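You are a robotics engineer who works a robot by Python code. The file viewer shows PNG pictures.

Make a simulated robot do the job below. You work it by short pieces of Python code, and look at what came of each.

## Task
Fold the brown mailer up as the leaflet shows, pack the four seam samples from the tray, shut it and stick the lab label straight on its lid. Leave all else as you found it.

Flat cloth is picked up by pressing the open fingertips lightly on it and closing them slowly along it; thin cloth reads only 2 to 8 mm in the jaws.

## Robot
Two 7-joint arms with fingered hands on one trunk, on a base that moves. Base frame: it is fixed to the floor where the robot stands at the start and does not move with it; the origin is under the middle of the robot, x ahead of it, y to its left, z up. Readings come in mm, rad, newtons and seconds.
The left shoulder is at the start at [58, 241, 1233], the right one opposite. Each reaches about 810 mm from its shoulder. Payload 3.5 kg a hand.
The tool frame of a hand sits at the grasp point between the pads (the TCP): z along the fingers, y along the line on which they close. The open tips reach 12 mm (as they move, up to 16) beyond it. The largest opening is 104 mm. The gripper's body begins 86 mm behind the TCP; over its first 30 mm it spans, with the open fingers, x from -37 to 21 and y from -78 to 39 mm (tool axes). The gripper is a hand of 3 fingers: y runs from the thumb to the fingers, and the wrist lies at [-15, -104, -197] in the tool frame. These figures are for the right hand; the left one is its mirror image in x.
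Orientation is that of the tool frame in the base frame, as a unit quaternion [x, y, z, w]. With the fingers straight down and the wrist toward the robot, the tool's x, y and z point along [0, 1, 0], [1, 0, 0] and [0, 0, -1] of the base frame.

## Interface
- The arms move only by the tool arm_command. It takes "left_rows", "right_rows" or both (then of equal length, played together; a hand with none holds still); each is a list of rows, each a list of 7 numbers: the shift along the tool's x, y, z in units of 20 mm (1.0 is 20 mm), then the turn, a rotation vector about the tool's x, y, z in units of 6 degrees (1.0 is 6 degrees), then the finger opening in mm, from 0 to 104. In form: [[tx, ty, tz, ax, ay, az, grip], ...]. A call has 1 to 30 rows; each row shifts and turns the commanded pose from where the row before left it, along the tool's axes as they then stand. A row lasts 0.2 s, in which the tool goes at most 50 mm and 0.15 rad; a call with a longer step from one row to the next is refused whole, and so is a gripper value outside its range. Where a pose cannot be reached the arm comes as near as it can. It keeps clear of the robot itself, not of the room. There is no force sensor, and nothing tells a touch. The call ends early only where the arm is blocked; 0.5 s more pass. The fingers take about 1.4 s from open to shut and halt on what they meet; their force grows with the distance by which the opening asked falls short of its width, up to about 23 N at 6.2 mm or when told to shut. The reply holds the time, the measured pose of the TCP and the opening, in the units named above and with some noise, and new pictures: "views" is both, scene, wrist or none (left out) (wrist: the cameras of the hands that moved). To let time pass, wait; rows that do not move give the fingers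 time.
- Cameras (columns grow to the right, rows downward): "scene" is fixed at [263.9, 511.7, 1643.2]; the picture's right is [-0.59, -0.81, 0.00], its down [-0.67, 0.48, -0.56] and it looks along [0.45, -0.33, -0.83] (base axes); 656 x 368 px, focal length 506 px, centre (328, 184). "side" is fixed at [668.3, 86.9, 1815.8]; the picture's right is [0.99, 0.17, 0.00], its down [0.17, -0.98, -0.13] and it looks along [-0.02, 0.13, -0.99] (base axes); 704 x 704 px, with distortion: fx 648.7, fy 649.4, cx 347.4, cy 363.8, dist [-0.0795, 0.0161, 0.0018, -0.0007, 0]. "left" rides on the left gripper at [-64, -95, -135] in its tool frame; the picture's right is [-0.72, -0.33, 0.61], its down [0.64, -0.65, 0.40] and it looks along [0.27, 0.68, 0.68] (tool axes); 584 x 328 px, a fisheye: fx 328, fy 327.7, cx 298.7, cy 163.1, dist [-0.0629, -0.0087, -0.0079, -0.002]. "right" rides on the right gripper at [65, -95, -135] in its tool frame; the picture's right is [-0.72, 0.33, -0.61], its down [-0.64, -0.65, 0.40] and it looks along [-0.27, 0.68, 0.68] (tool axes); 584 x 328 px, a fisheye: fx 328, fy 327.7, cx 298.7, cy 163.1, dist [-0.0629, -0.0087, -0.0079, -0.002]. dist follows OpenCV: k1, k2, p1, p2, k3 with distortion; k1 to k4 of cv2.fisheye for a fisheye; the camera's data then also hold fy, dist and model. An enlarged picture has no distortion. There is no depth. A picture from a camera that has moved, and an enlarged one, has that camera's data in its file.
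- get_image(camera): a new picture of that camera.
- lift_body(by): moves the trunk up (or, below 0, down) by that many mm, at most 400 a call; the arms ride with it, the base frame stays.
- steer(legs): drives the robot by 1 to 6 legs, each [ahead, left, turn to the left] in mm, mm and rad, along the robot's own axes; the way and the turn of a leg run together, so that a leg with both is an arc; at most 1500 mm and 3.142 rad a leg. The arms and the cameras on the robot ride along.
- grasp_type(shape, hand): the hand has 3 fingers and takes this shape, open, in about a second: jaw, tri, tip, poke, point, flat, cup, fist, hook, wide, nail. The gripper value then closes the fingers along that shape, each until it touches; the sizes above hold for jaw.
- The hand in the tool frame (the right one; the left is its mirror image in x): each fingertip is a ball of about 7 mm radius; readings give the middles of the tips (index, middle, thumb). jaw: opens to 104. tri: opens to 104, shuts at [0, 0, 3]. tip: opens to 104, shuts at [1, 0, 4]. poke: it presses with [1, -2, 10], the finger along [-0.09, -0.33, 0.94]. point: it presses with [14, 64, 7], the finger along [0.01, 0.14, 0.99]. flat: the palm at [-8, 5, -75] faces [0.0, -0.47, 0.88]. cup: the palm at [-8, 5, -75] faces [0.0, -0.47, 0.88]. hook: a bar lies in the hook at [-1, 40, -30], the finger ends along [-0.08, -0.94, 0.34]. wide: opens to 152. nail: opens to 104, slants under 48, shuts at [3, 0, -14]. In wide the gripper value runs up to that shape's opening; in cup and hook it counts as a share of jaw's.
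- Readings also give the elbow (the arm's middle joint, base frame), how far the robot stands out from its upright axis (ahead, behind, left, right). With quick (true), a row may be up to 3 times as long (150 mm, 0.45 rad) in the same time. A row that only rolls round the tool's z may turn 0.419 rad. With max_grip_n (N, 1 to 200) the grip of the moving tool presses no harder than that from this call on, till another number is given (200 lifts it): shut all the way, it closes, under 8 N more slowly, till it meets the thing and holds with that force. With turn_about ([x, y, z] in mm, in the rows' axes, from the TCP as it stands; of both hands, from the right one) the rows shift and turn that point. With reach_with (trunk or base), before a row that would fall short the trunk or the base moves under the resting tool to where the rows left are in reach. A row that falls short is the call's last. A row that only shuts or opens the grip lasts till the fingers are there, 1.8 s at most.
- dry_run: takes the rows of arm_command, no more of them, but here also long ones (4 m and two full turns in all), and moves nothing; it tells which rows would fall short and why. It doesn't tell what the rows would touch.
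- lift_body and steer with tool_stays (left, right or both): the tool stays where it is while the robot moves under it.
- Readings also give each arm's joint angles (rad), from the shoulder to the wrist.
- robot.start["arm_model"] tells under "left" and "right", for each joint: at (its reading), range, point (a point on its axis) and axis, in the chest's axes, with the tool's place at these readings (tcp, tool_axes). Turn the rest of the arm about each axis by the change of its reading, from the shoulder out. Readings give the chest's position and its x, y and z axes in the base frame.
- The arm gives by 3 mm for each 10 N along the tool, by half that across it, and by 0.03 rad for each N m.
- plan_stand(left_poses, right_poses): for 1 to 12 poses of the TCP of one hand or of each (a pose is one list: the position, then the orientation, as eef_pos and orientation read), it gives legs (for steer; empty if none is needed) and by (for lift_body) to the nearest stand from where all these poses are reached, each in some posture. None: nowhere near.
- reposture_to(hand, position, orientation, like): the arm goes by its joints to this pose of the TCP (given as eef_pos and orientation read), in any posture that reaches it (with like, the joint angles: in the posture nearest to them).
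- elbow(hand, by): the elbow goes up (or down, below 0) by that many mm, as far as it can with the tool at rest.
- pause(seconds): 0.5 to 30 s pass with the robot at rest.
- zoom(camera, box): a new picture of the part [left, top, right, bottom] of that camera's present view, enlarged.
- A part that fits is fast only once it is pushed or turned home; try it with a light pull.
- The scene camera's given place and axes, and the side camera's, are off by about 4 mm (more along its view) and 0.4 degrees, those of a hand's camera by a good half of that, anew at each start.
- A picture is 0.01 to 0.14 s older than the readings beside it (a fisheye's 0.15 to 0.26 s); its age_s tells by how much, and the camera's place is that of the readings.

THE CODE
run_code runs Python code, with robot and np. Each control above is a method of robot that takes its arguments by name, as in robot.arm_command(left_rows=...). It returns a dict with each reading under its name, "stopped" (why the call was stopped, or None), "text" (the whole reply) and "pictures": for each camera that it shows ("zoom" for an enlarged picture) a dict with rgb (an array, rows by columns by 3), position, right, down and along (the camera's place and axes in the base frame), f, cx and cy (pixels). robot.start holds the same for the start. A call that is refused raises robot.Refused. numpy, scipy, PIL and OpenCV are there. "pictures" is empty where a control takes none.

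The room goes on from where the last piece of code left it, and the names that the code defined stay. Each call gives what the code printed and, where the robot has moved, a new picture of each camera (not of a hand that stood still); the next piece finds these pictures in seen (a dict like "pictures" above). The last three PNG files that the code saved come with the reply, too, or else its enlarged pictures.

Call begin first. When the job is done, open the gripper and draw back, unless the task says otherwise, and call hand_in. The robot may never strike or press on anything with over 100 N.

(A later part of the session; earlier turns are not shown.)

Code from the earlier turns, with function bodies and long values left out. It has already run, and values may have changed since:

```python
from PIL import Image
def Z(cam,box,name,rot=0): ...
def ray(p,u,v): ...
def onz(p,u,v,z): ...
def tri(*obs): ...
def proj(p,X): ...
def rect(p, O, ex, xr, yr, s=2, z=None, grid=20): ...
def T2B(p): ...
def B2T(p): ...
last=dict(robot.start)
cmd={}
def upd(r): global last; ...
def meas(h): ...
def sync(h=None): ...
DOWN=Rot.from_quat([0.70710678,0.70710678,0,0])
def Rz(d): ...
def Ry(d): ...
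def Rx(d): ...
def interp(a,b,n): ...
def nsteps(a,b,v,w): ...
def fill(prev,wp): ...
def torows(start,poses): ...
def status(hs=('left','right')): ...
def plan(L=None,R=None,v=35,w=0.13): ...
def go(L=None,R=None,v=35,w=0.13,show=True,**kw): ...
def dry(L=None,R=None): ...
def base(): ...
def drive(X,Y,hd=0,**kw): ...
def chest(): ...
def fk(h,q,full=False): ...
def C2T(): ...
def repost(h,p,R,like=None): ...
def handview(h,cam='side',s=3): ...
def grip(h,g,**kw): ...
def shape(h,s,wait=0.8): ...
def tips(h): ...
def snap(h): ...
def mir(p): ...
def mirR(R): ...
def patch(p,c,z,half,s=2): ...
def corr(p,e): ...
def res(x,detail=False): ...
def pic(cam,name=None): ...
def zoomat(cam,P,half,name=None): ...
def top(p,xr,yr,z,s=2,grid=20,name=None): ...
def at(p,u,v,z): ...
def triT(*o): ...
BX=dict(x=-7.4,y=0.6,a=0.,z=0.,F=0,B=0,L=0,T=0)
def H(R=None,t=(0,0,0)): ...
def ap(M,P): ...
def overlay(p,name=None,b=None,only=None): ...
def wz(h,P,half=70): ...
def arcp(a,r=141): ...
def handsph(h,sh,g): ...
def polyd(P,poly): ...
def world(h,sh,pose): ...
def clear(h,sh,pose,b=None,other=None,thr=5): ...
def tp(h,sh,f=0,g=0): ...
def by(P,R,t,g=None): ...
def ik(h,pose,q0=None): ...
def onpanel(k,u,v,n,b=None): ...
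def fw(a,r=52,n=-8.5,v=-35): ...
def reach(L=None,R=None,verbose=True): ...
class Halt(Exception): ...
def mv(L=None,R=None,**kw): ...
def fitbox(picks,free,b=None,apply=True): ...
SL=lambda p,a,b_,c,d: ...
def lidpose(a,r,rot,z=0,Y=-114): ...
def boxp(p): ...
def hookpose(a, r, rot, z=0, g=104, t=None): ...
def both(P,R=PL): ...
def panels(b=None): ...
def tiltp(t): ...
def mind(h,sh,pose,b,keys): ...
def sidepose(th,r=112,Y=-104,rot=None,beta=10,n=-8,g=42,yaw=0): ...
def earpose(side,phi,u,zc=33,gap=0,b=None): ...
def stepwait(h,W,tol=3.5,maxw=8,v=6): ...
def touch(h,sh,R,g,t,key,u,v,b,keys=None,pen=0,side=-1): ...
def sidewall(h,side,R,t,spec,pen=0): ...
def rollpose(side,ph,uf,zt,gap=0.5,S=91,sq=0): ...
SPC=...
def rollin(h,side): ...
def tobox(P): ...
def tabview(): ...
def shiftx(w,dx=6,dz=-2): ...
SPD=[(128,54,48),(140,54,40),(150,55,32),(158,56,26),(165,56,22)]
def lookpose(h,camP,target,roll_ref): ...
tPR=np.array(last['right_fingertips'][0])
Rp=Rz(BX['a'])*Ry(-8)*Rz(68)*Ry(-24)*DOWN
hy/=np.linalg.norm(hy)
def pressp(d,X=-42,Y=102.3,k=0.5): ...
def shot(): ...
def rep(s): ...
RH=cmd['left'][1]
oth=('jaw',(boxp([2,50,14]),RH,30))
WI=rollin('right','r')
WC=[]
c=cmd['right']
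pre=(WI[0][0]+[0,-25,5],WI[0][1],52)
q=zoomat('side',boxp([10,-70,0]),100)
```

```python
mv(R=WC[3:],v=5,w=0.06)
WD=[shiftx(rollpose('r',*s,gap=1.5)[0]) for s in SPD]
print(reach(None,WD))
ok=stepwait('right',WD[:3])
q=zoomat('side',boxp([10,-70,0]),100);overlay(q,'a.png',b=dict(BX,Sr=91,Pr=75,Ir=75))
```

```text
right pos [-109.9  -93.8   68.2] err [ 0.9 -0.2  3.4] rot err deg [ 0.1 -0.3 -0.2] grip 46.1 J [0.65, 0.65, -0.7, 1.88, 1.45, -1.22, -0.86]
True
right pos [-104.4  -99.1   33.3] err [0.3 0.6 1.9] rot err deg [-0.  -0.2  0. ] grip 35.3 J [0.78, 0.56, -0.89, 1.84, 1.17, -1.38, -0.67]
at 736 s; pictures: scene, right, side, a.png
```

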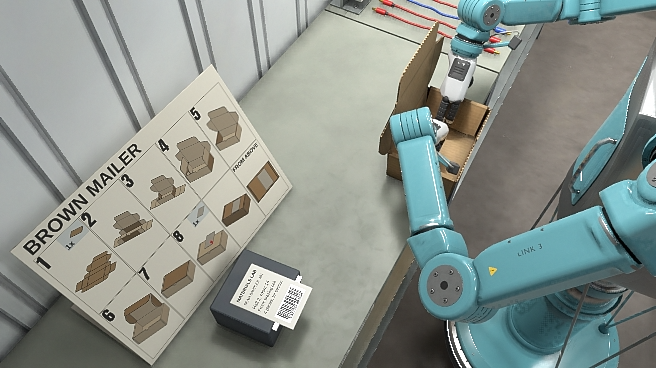

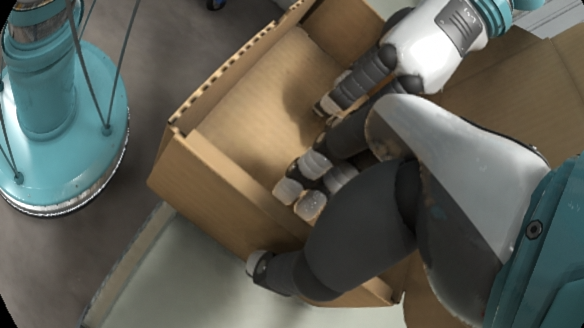

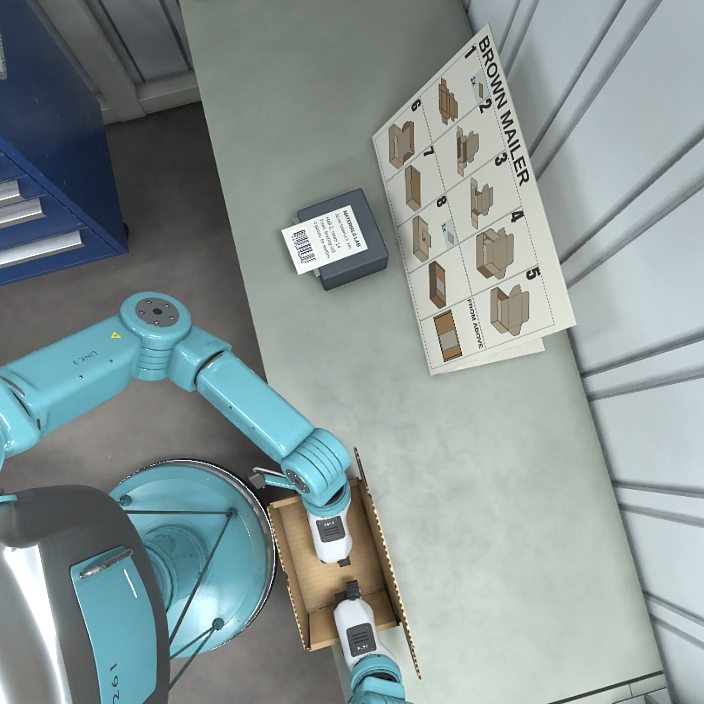

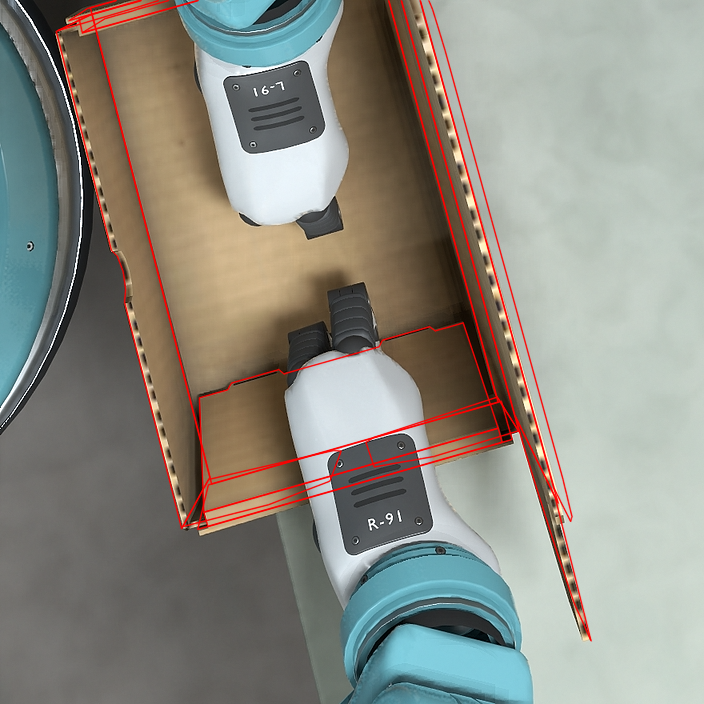

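```python
ok=stepwait('right',WD[3:])
Rlr=Rz(BX['a']+90)*Ry(9)*DOWN
print(clear('right','jaw',(boxp([8,-100,16]),Rlr,24),dict(BX,Sr=91,Pr=82,Ir=82),oth))
if ok:
    stepwait('right',[(boxp([8,-100,16]),Rlr,24)])
    mv(R=[(boxp([8,-103,15]),Rlr,0)],v=3)
    for i in range(6):
        upd(robot.pause(seconds=0.6));print(last['right_grip_width'],end=' ')
q=zoomat('side',boxp([10,-70,0]),100,'a.png')
z=zoomat('right',boxp([-40,-102,3]),40,'b.png')
z=zoomat('left',boxp([-35,-102,3]),50,'c.png')
```

```text
right pos [-104.2 -104.9   26.1] err [0.4 1.  4.2] rot err deg [ 0.2 -0.2 -0.1] grip 24.2 J [0.78, 0.57, -0.89, 1.82, 1.16, -1.37, -0.68]
base-M3 0.0; Sr-T3 3.3; Ir-M3 -5.5; table-M3 1.6
right pos [-102.  -104.1   19.8] err [0.5 3.6 3.8] rot err deg [ 0.4  0.1 -0.2] grip 24.1 J [0.78, 0.56, -0.91, 1.8, 1.15, -1.37, -0.68]
right pos [-101.9 -112.7   16.4] err [ 0.6 -2.   1.4] rot err deg [-0.  -0.  -0.3] grip 18.1 J [0.78, 0.57, -0.9, 1.8, 1.15, -1.37, -0.7]
12.6 12.6 13.1 12.7 12.7 13.0
at 743 s; pictures: scene, right, side, a.png, b.png, c.png
```

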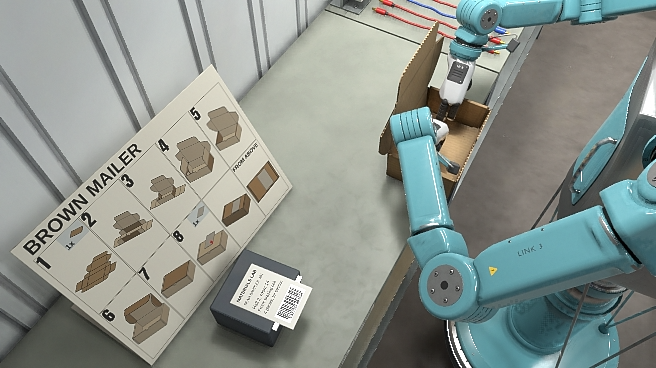

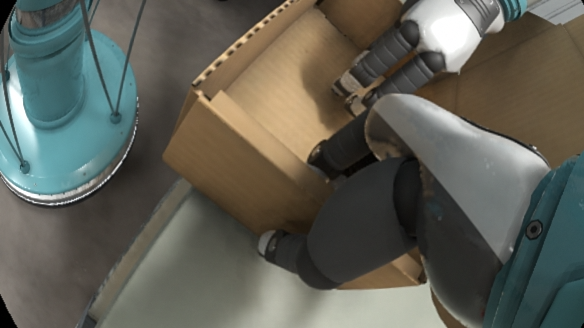

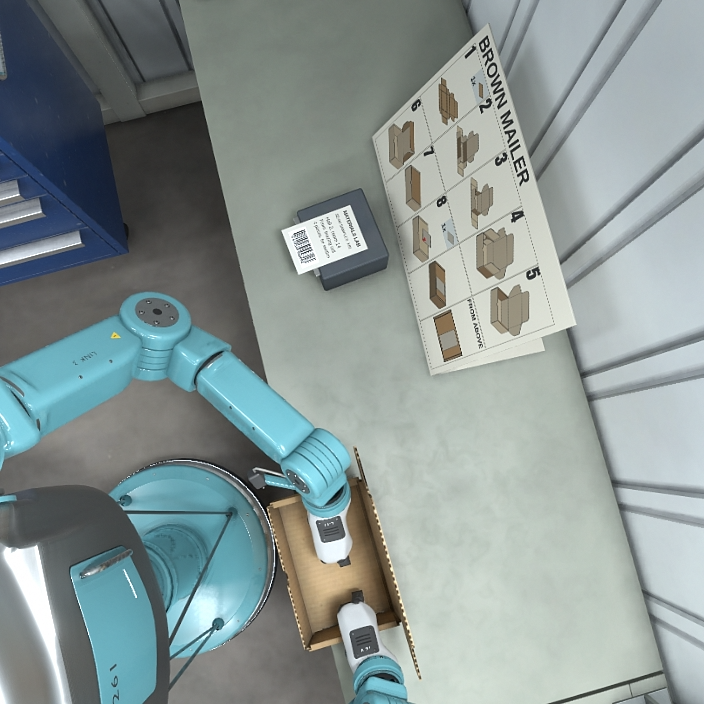

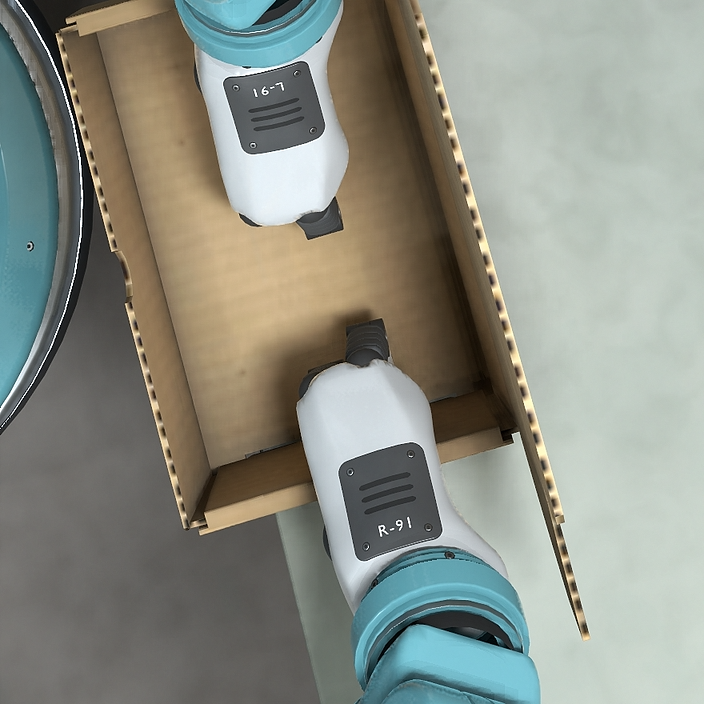

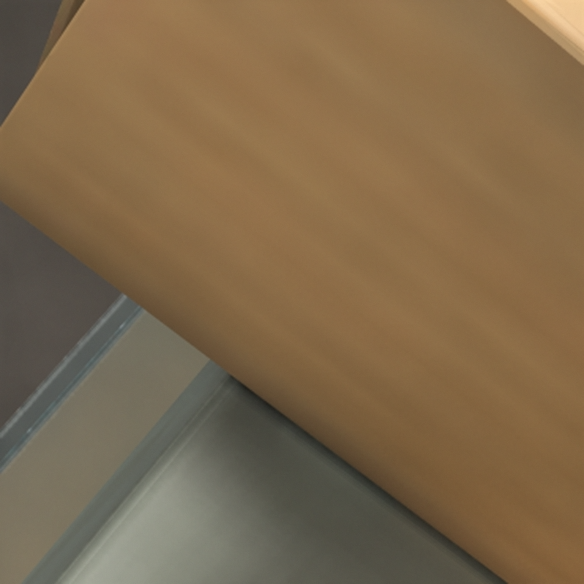

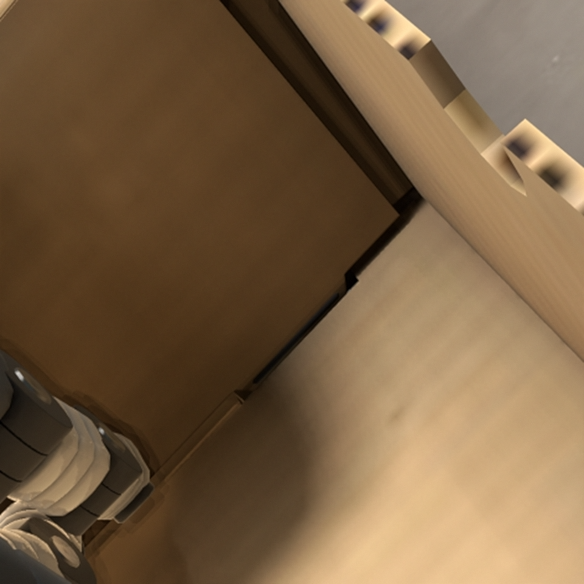

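```python
print(tPR,hy,Rp.as_matrix())
c=cmd['left']
mv(L=[(c[0]+[0,0,25],None,None),(boxp([-5,30,125]),None,None)],v=12)
shape('left','poke',1.5)
RpL=Rz(BX['a'])*Ry(-8)*Rz(-68)*Ry(-24)*DOWN
tPL=np.array([-tPR[0],tPR[1],tPR[2]])
hyL=RpL.apply([0,1,0])*[1,1,0];hyL/=np.linalg.norm(hyL)
print(hyL)
def pressL(d,X=-42,Y=-102.3,k=0.45): return by(boxp([X,Y,79.5-d])-hyL*k*max(0,d),RpL,tPL,0)
BX.update(Sr=90,Pr=80,Ir=100)
othR=('jaw',meas('right')[:2]+(12,))
pathp=[(pressL(-25)[0]+[0,30,10],RpL,0),pressL(-25),pressL(-4)]
for w in plan(pathp,None,10,0.1)['left'][::2]: print(w[0],clear('left','poke',w,None,othR))
print(reach(pathp+[pressL(20)]))
```

```text
[ 1.4 -0.5  3.6] [0.3 1.  0. ] [[-0.9  0.3  0.3]
 [ 0.4  0.9  0.4]
 [-0.1  0.5 -0.9]]
left pos [-118.6   22.3  128.4] err [-0.6  0.3  3.4] rot err deg [-0.1  0.  -0.2] grip 30.7 J [0.95, 0.46, -0.91, 1.96, 1.25, -1.41, -0.39]
[ 0.3 -0.9  0. ]
[-121.2   12.8  124.4] 
[-127.4   -5.7  123.1] 
[-133.6  -24.1  121.9] 
[-139.7  -42.6  120.6] 
[-145.9  -61.1  119.3] 
[-152.1  -79.5  118.1] 
[-152.1  -94.5  113.1] 
[-152.1 -109.5  108.1] hands M1-palm 11.1
[-152.1 -109.5   94.1] hands M1-palm 8.4
True
at 749 s; pictures: scene, left, side
```

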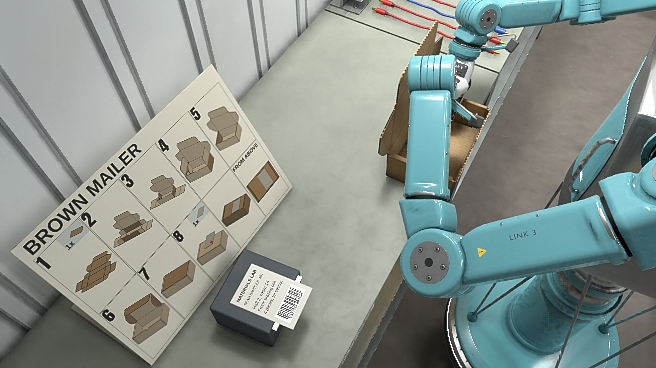

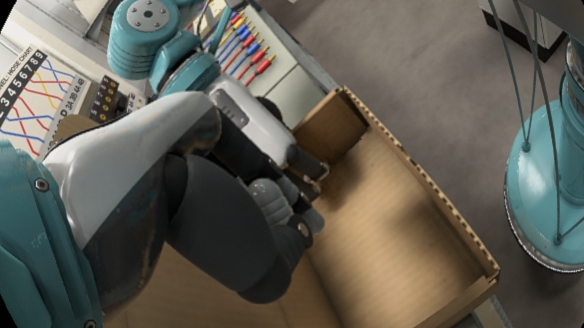

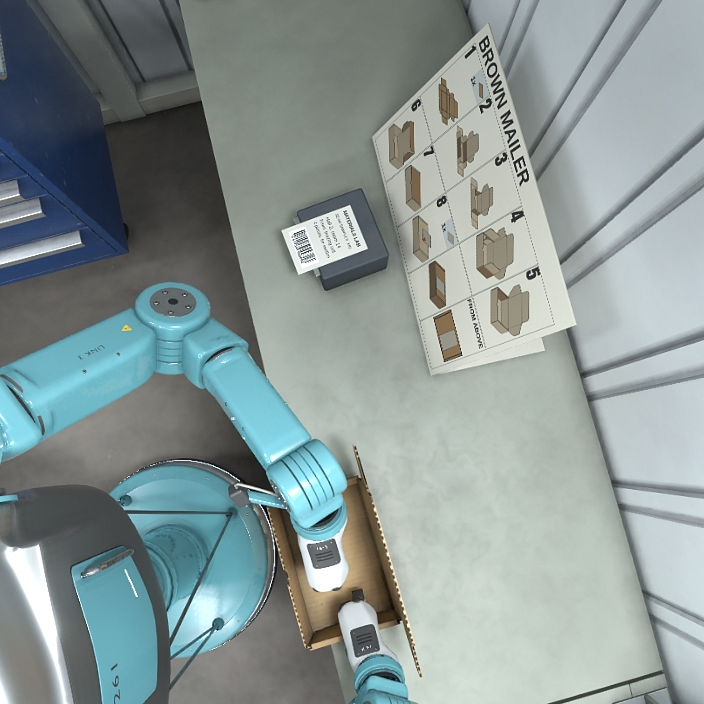

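```python
mv(L=pathp,v=12)
def repL(s): print(s,tobox(tips('left')[0]),np.degrees((meas('left')[1]*RpL.inv()).as_rotvec()),last['right_grip_width'])
repL('above')
z=zoomat('right',boxp([-42,-102,72]),50);overlay(z,'a.png',only=['Sr','Pr','Ir'])
z=zoomat('left',boxp([-42,-102,50]),70,'b.png')
z=zoomat('left',boxp([-40,-102,3]),26,'c.png')
```

```text
left pos [-152.5 -108.1   89.6] err [-0.4  1.4  2.5] rot err deg [-0.1 -0.  -0.1] grip 0.2 J [0.46, 0.27, -1.0, 2.1, 0.38, -0.88, -0.07]
above [ -43.4 -101.5   86.5] [-0.1 -0.  -0.1] 12.2
at 752 s; pictures: scene, left, side, a.png, b.png, c.png
```

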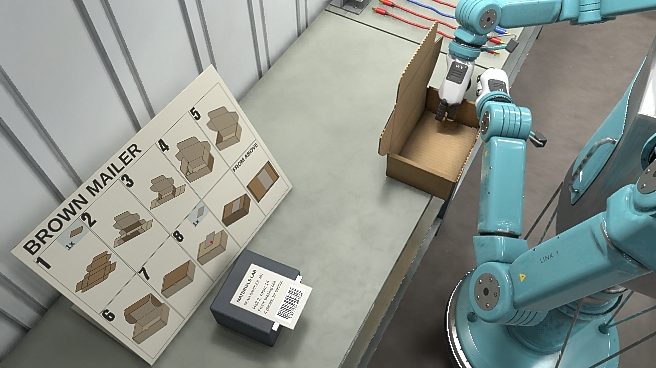

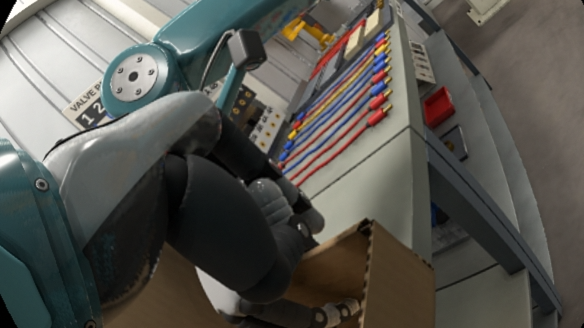

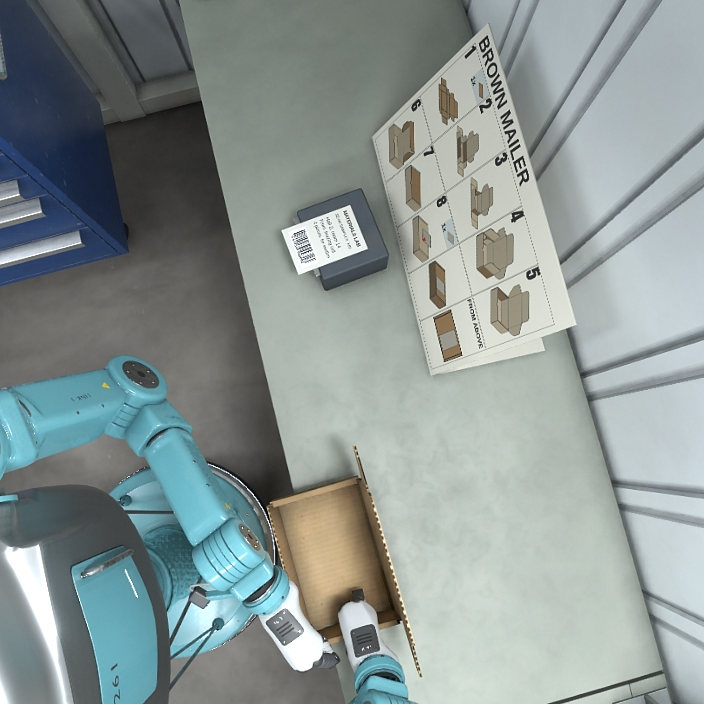

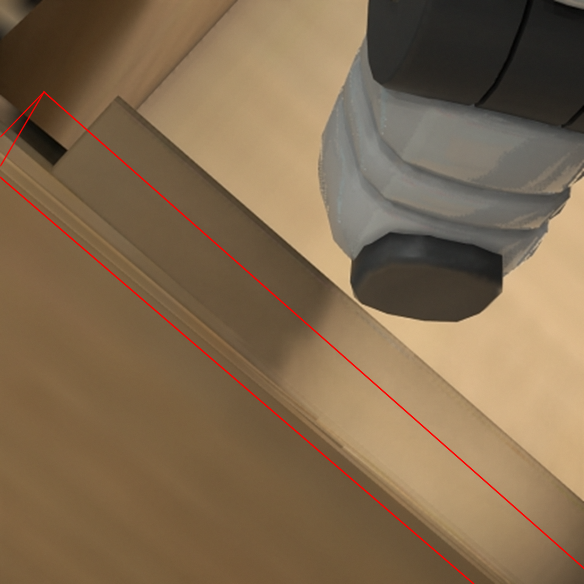

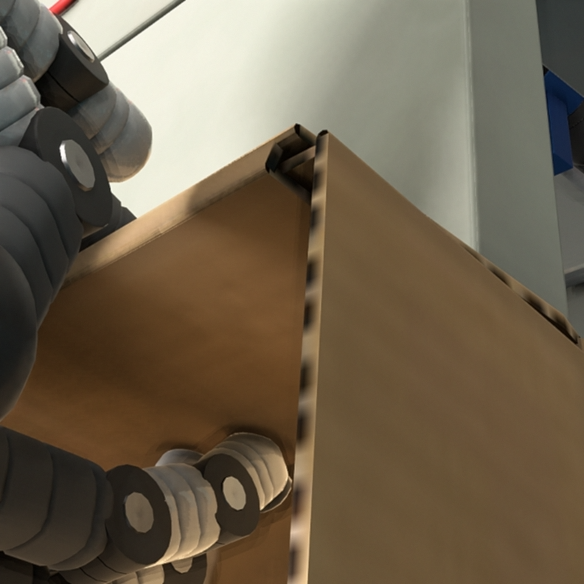

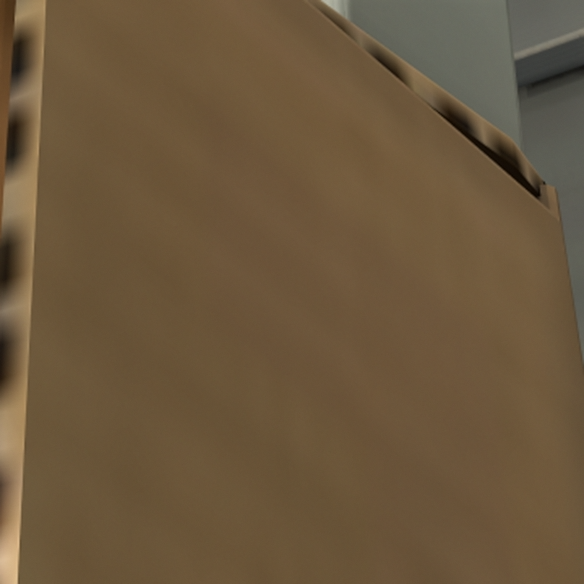

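```python
def stripview(): return zoomat('left',boxp([-58,-103,70]),26)['rgb']
ims=[stripview()]
for d in (4,10):
    mv(L=[pressL(d)],v=2,show=False);repL(d)
ims.append(stripview())
grip('right',16);upd(robot.pause(seconds=0.8));repL('pinch16');ims.append(stripview())
for d in (15,):
    mv(L=[pressL(d)],v=2,show=False);repL(d)
ims.append(stripview())
Image.fromarray(np.vstack([np.hstack(ims[:2]),np.hstack(ims[2:])])).save('a.png')
z=zoomat('right',boxp([-42,-102,72]),50);overlay(z,'b.png',only=['Sr','Pr','Ir'])
```

```text
4 [ -44.3 -100.1   79.8] [-0.2  0.2 -0.2] 12.2
10 [-44.  -98.9  76.7] [-0.6 -0.1 -0.3] 12.2
pinch16 [-44.2 -99.1  76.6] [-0.5 -0.1 -0.3] 18.9
15 [-44.1 -99.9  76.1] [-1.  -0.4 -0.3] 14.7
at 757 s; pictures: scene, left, side, a.png, b.png
```

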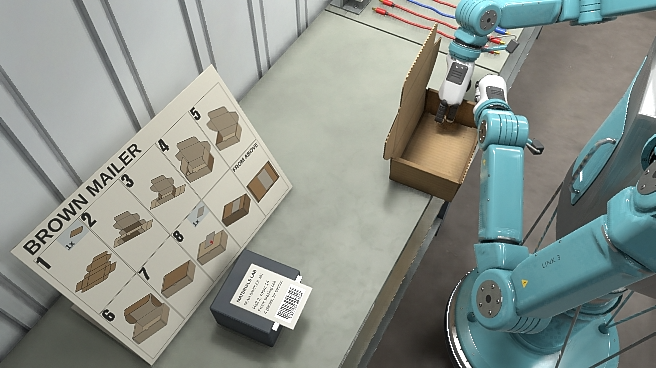

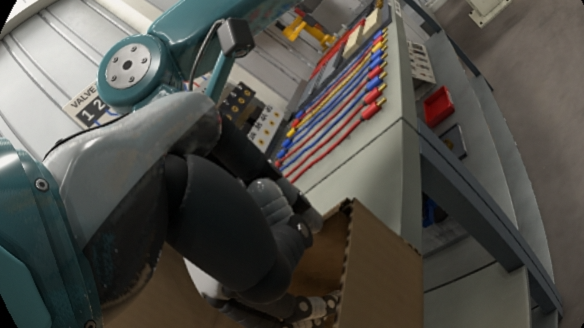

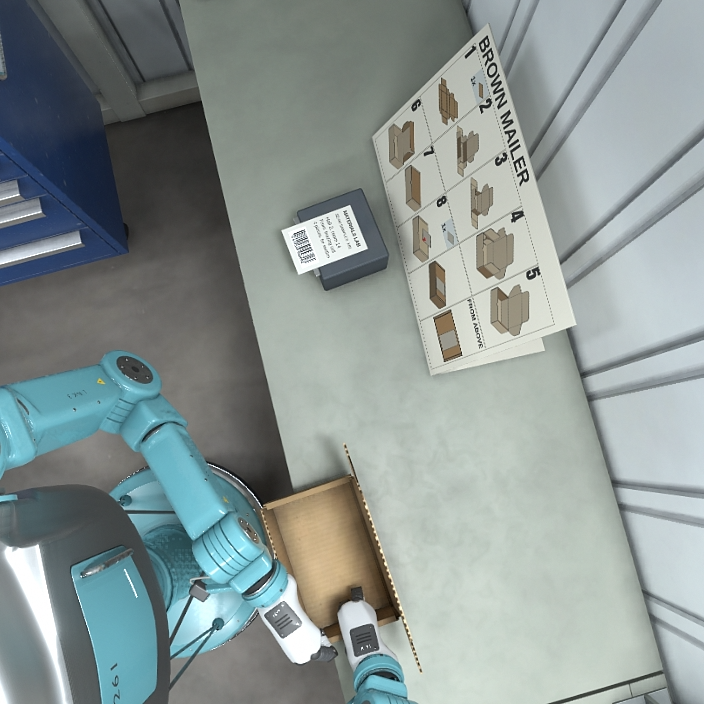

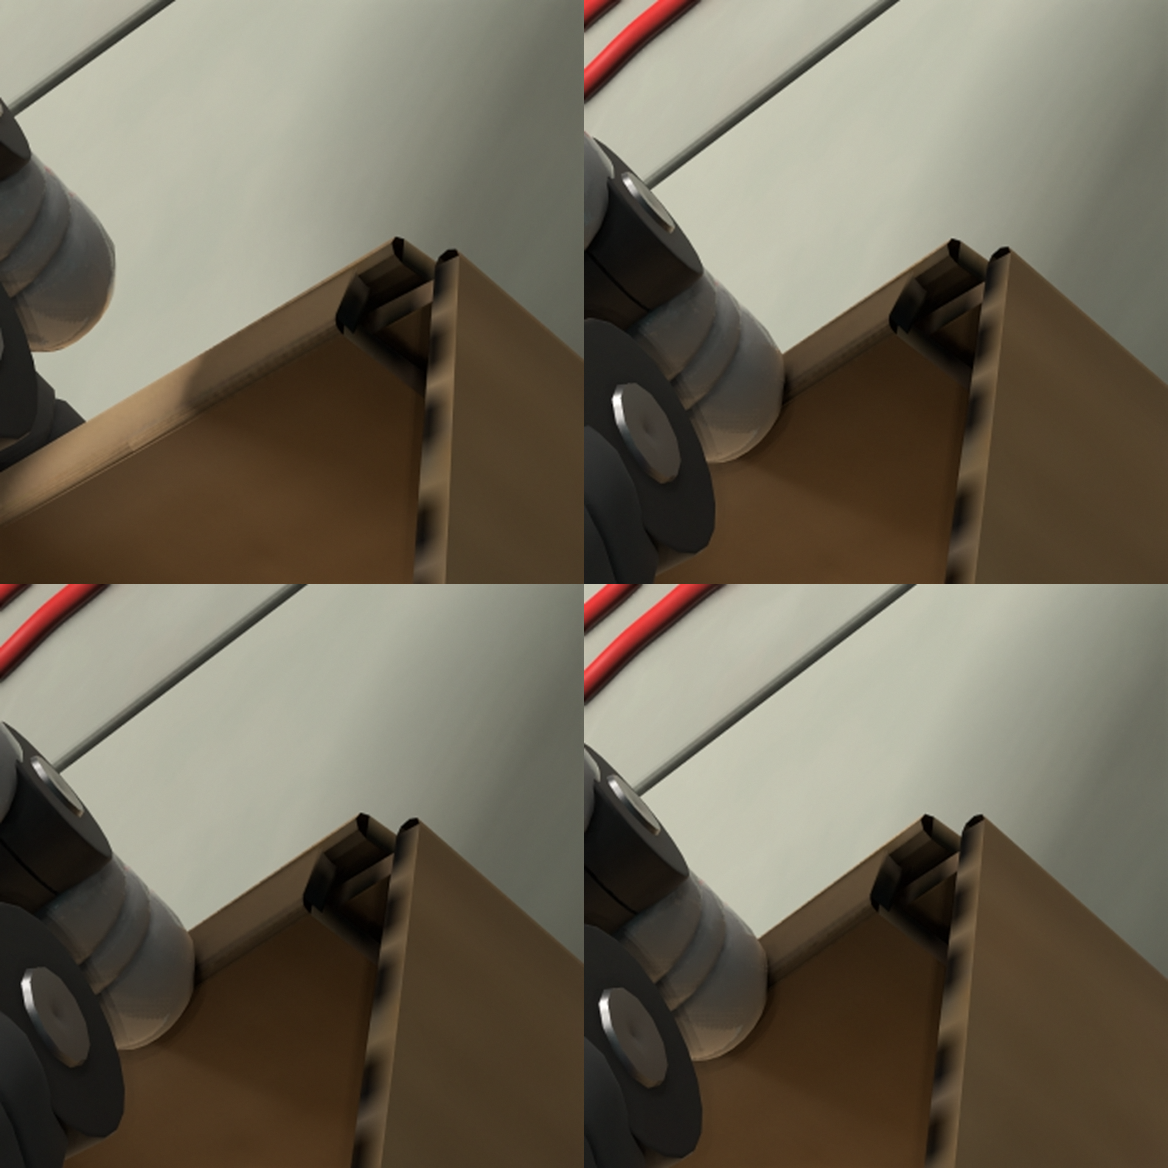

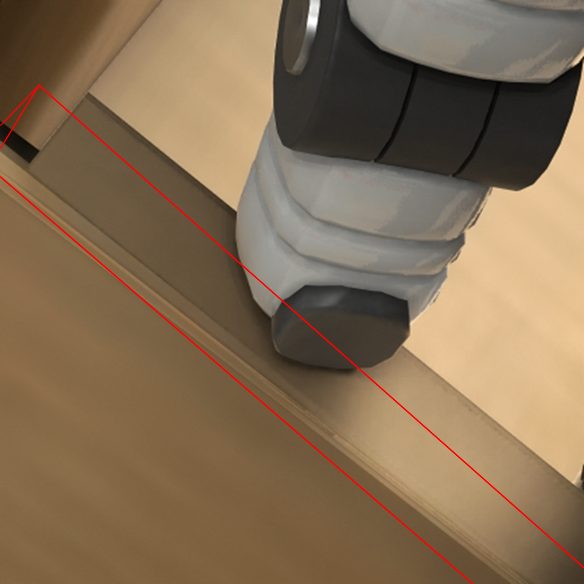

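```python
z=zoomat('scene',boxp([0,-102,20]),55,'a.png')
q=zoomat('side',boxp([10,0,0]),110,'b.png');overlay(q,'c.png')
```

```text
at 757 s; pictures: a.png, b.png, c.png
```

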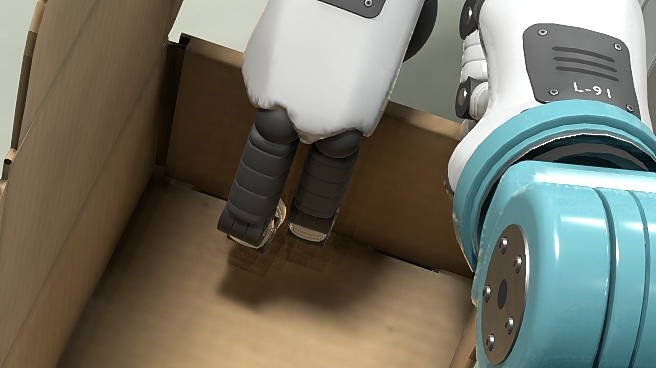

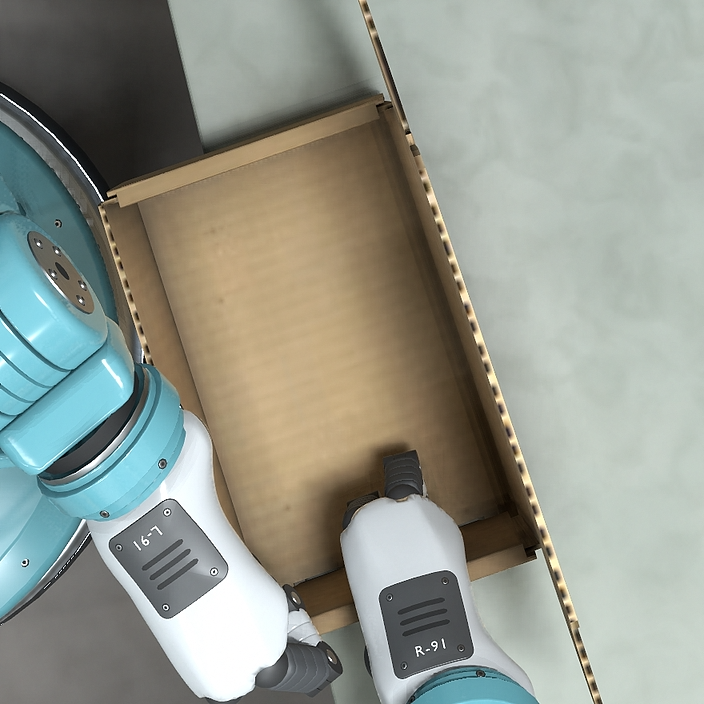

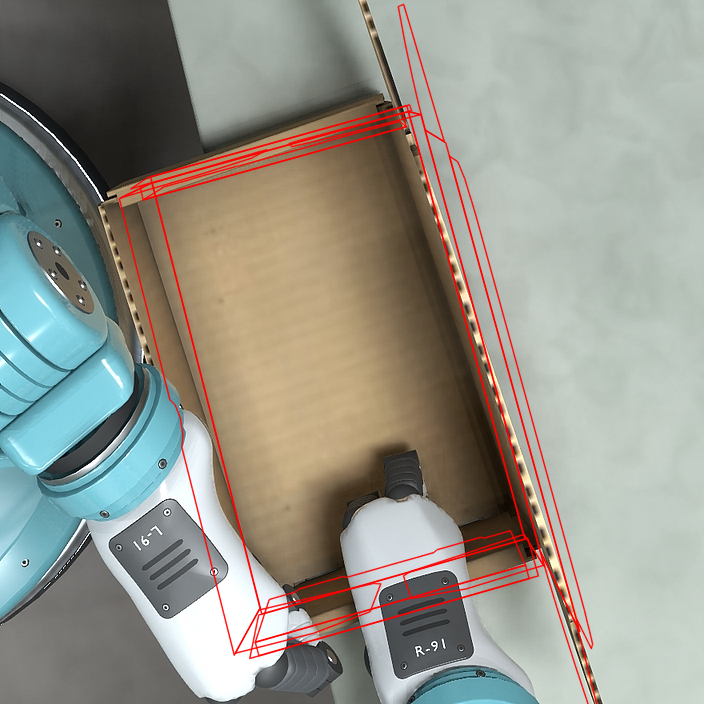

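```python
mv(L=[pressL(19,X=-41,Y=-103)],v=2,show=False);repL(19)
ims=[stripview()]
grip('right',24);upd(robot.pause(seconds=0.8));repL('pinch24');ims.append(stripview())
mv(L=[pressL(10,X=-41,Y=-103),pressL(0,X=-41,Y=-103),pressL(-6)],v=3,show=False);repL('released');ims.append(stripview())
upd(robot.pause(seconds=1));ims.append(stripview())
Image.fromarray(np.vstack([np.hstack(ims[:2]),np.hstack(ims[2:])])).save('a.png')
z=zoomat('scene',boxp([0,-102,20]),55,'b.png')
```

```text
19 [-44.8 -99.2  75.3] [-1.3 -0.7 -0.3] 17.2
pinch24 [-43.8 -98.4  75.4] [-1.4 -0.5 -0.3] 25.1
released [ -42.6 -102.3   88.2] [-0.2  0.2 -0.2] 24.7
at 764 s; pictures: scene, right, left, side, a.png, b.png
```

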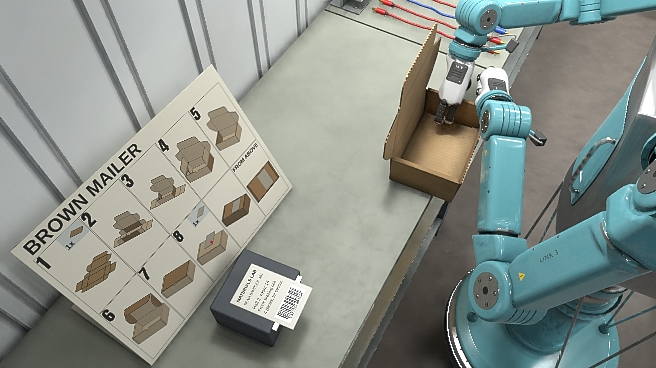

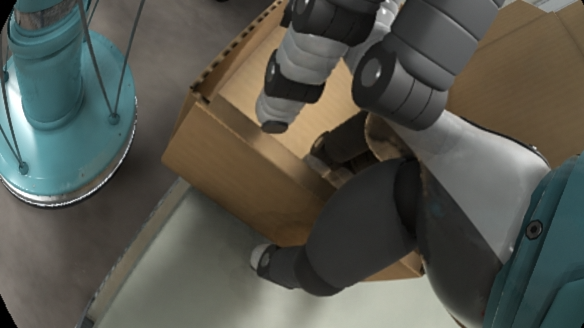

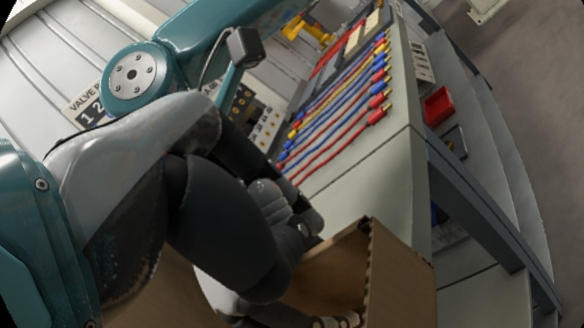

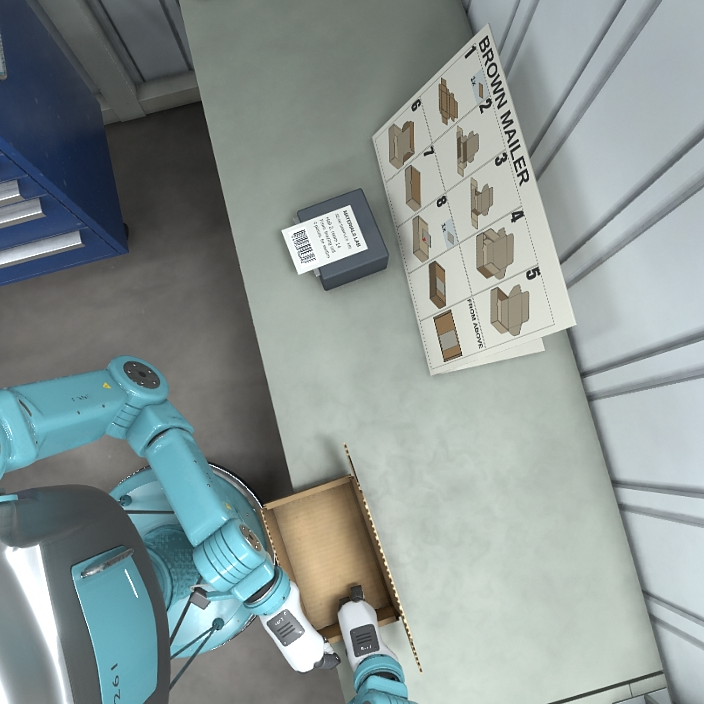

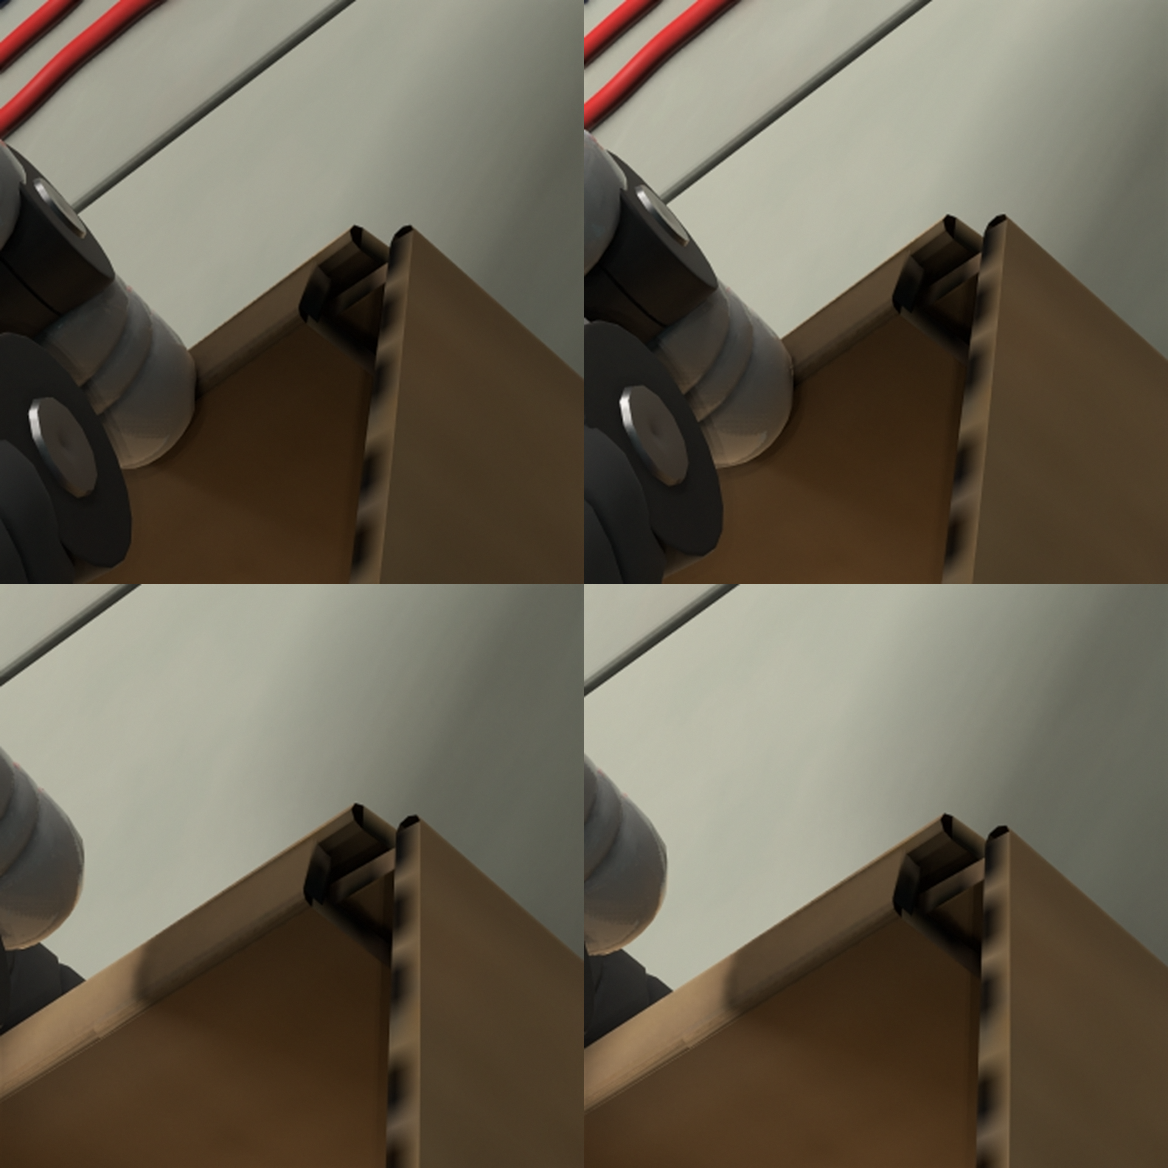

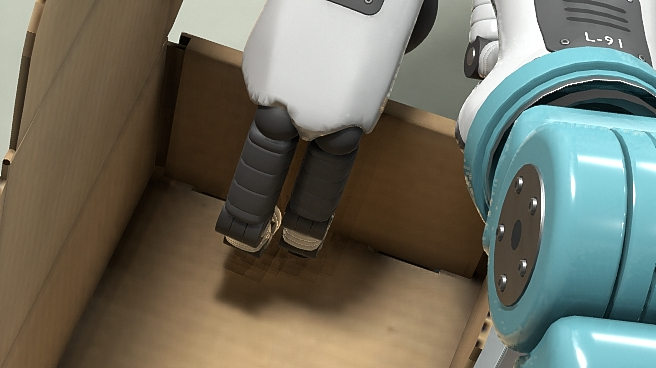

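```python
mv(L=[pressL(-25),(pressL(-25)[0]+[0,60,25],None,None),(np.array([-150,170,150.]),None,None)],v=20)
grip('right',40);upd(robot.pause(seconds=0.8))
c=cmd['right']
mv(R=[(c[0]+[0,0,40],None,None),(c[0]+[-5,-5,100],None,None),(c[0]+[-30,-130,130],None,None)],v=12)
q=zoomat('side',boxp([10,0,0]),110,'a.png')
z=zoomat('scene',boxp([0,-102,20]),55,'b.png')
```

```text
left pos [-150.3  171.3  152.8] err [-0.3  1.3  2.8] rot err deg [-0.2  0.2 -0.2] grip 0.2 J [0.35, 1.42, -0.65, 2.36, 1.78, -0.32, -0.84]
right pos [-132.1 -240.1  146.1] err [0.4 0.6 1.1] rot err deg [ 0.3  0.  -0.1] grip 40.5 J [0.79, 0.99, -0.59, 2.09, 1.57, -1.54, -0.73]
at 774 s; pictures: scene, right, left, side, a.png, b.png
```

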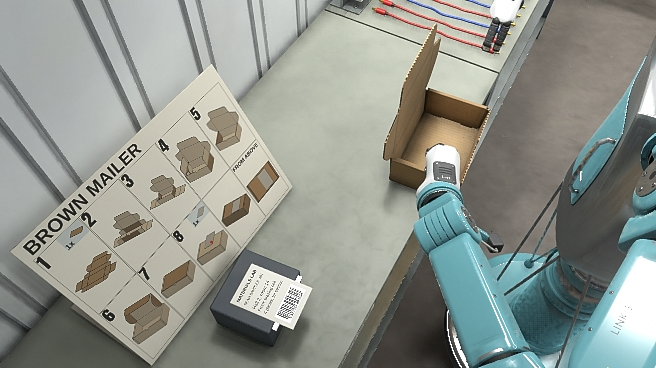

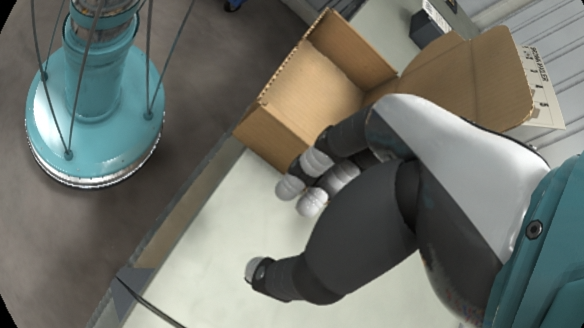

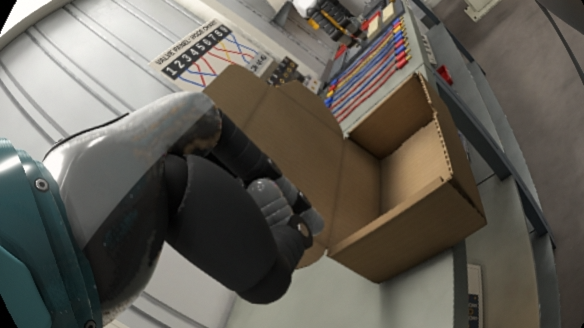

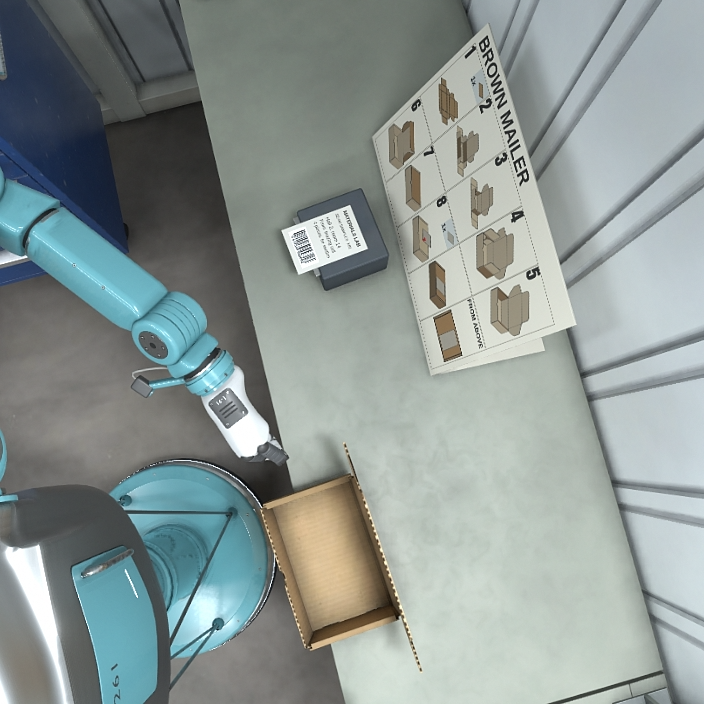

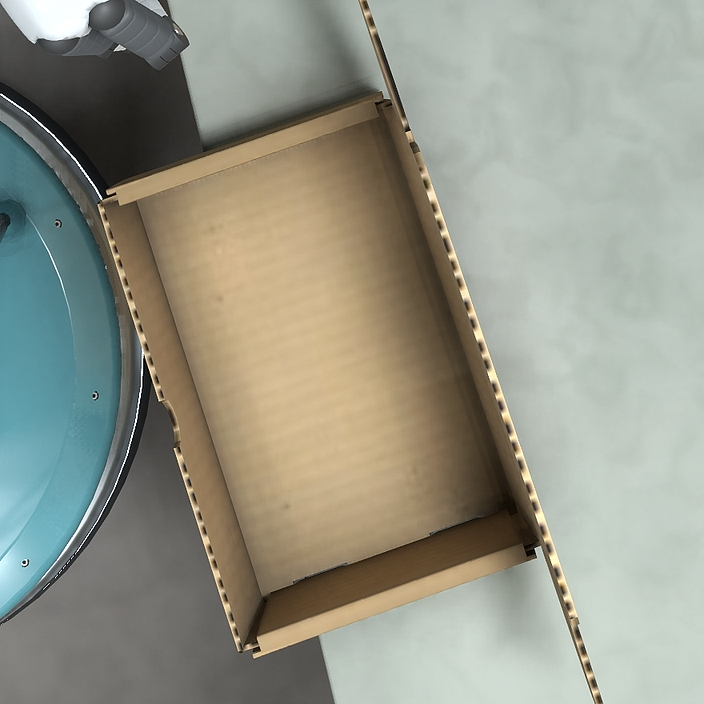

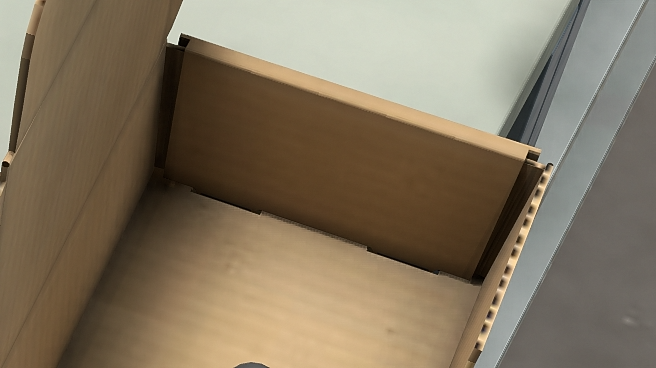

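```python
BX.update(a=4.5,x=-117,B=87)
pk=[(q,'F',(68,105.5,0),(241,650)),(q,'F',(68,-105.5,0),(101,203)),(q,'F',(68,11,0),(177,448)),(q,'F',(68,-11,0),(161,401)),
(q,'Sr',(68.5,68.2,-.7),(255,657)),(q,'Sl',(68.5,68.2,-.7),(107,190)),(q,'Sl',(68.5,-68.2,-.7),(381,92)),(q,'Sr',(68.5,-68.2,-.7),(538,556)),(q,'T',(42,92.7,0),(577,621)),(q,'T',(42,-92.7,0),(415,146))]
# corner order check
for p_,k,uv,px in pk: print(k,uv,proj(p_,T2B(ap(panels()[k][0],uv)))[0].round(),px)
```

```text
F (68, 105.5, 0) [240. 663.] (241, 650)
F (68, -105.5, 0) [ 99. 214.] (101, 203)
F (68, 11, 0) [176. 458.] (177, 448)
F (68, -11, 0) [161. 412.] (161, 401)
Sr (68.5, 68.2, -0.7) [540. 566.] (255, 657)
Sl (68.5, 68.2, -0.7) [110. 202.] (107, 190)
Sl (68.5, -68.2, -0.7) [386. 107.] (381, 92)
Sr (68.5, -68.2, -0.7) [256. 667.] (538, 556)
T (42, 92.7, 0) [414. 161.] (577, 621)
T (42, -92.7, 0) [575. 639.] (415, 146)
at 774 s; pictures: none, as the robot has not moved
```

```python
def topfit(q,fr=None,fl=None,nr=None,nl=None,srf=None,slf=None,slb=None,srb=None,tr=None,tl=None):
    L=[('F',(68,105.5,0),fr),('F',(68,-105.5,0),fl),('F',(68,11,0),nr),('F',(68,-11,0),nl),('Sr',(68.5,-68.2,-.7),srf),('Sl',(68.5,68.2,-.7),slf),('Sl',(68.5,-68.2,-.7),slb),('Sr',(68.5,68.2,-.7),srb),('T',(42,-92.7,0),tr),('T',(42,92.7,0),tl)]
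    return [(q,k,uv,px) for k,uv,px in L if px]
fitbox(topfit(q,(241,650),(101,203),(177,448),(161,401),(255,657),(107,190),(381,92),(538,556),(577,621),(415,146)),['x','y','a','F','L'])
BX.update(Pl=88,Il=89,Pr=88,Ir=89)
overlay(q,'a.png')
Rg=Rz(BX['a']+90)*DOWN
g0=(boxp([3,-104.8,54]),Rg,30)
print(clear('right','jaw',g0),'|',reach(None,[(g0[0]+[0,0,60],Rg,30),g0,(np.array([-27,-114.8,54]),Rz(90)*DOWN,0)]))
```

```text
{'x': -116.9, 'y': -2.7, 'a': 4.7, 'F': 84.4, 'L': 1.1} res [ 1.  1. -2. -0. -0. -1.  1. -1. -0. -2. -0.  2.  1.  4. -0. -2.  0.  1.  0. -0.]
 | True
at 774 s; pictures: scene, side, a.png
```

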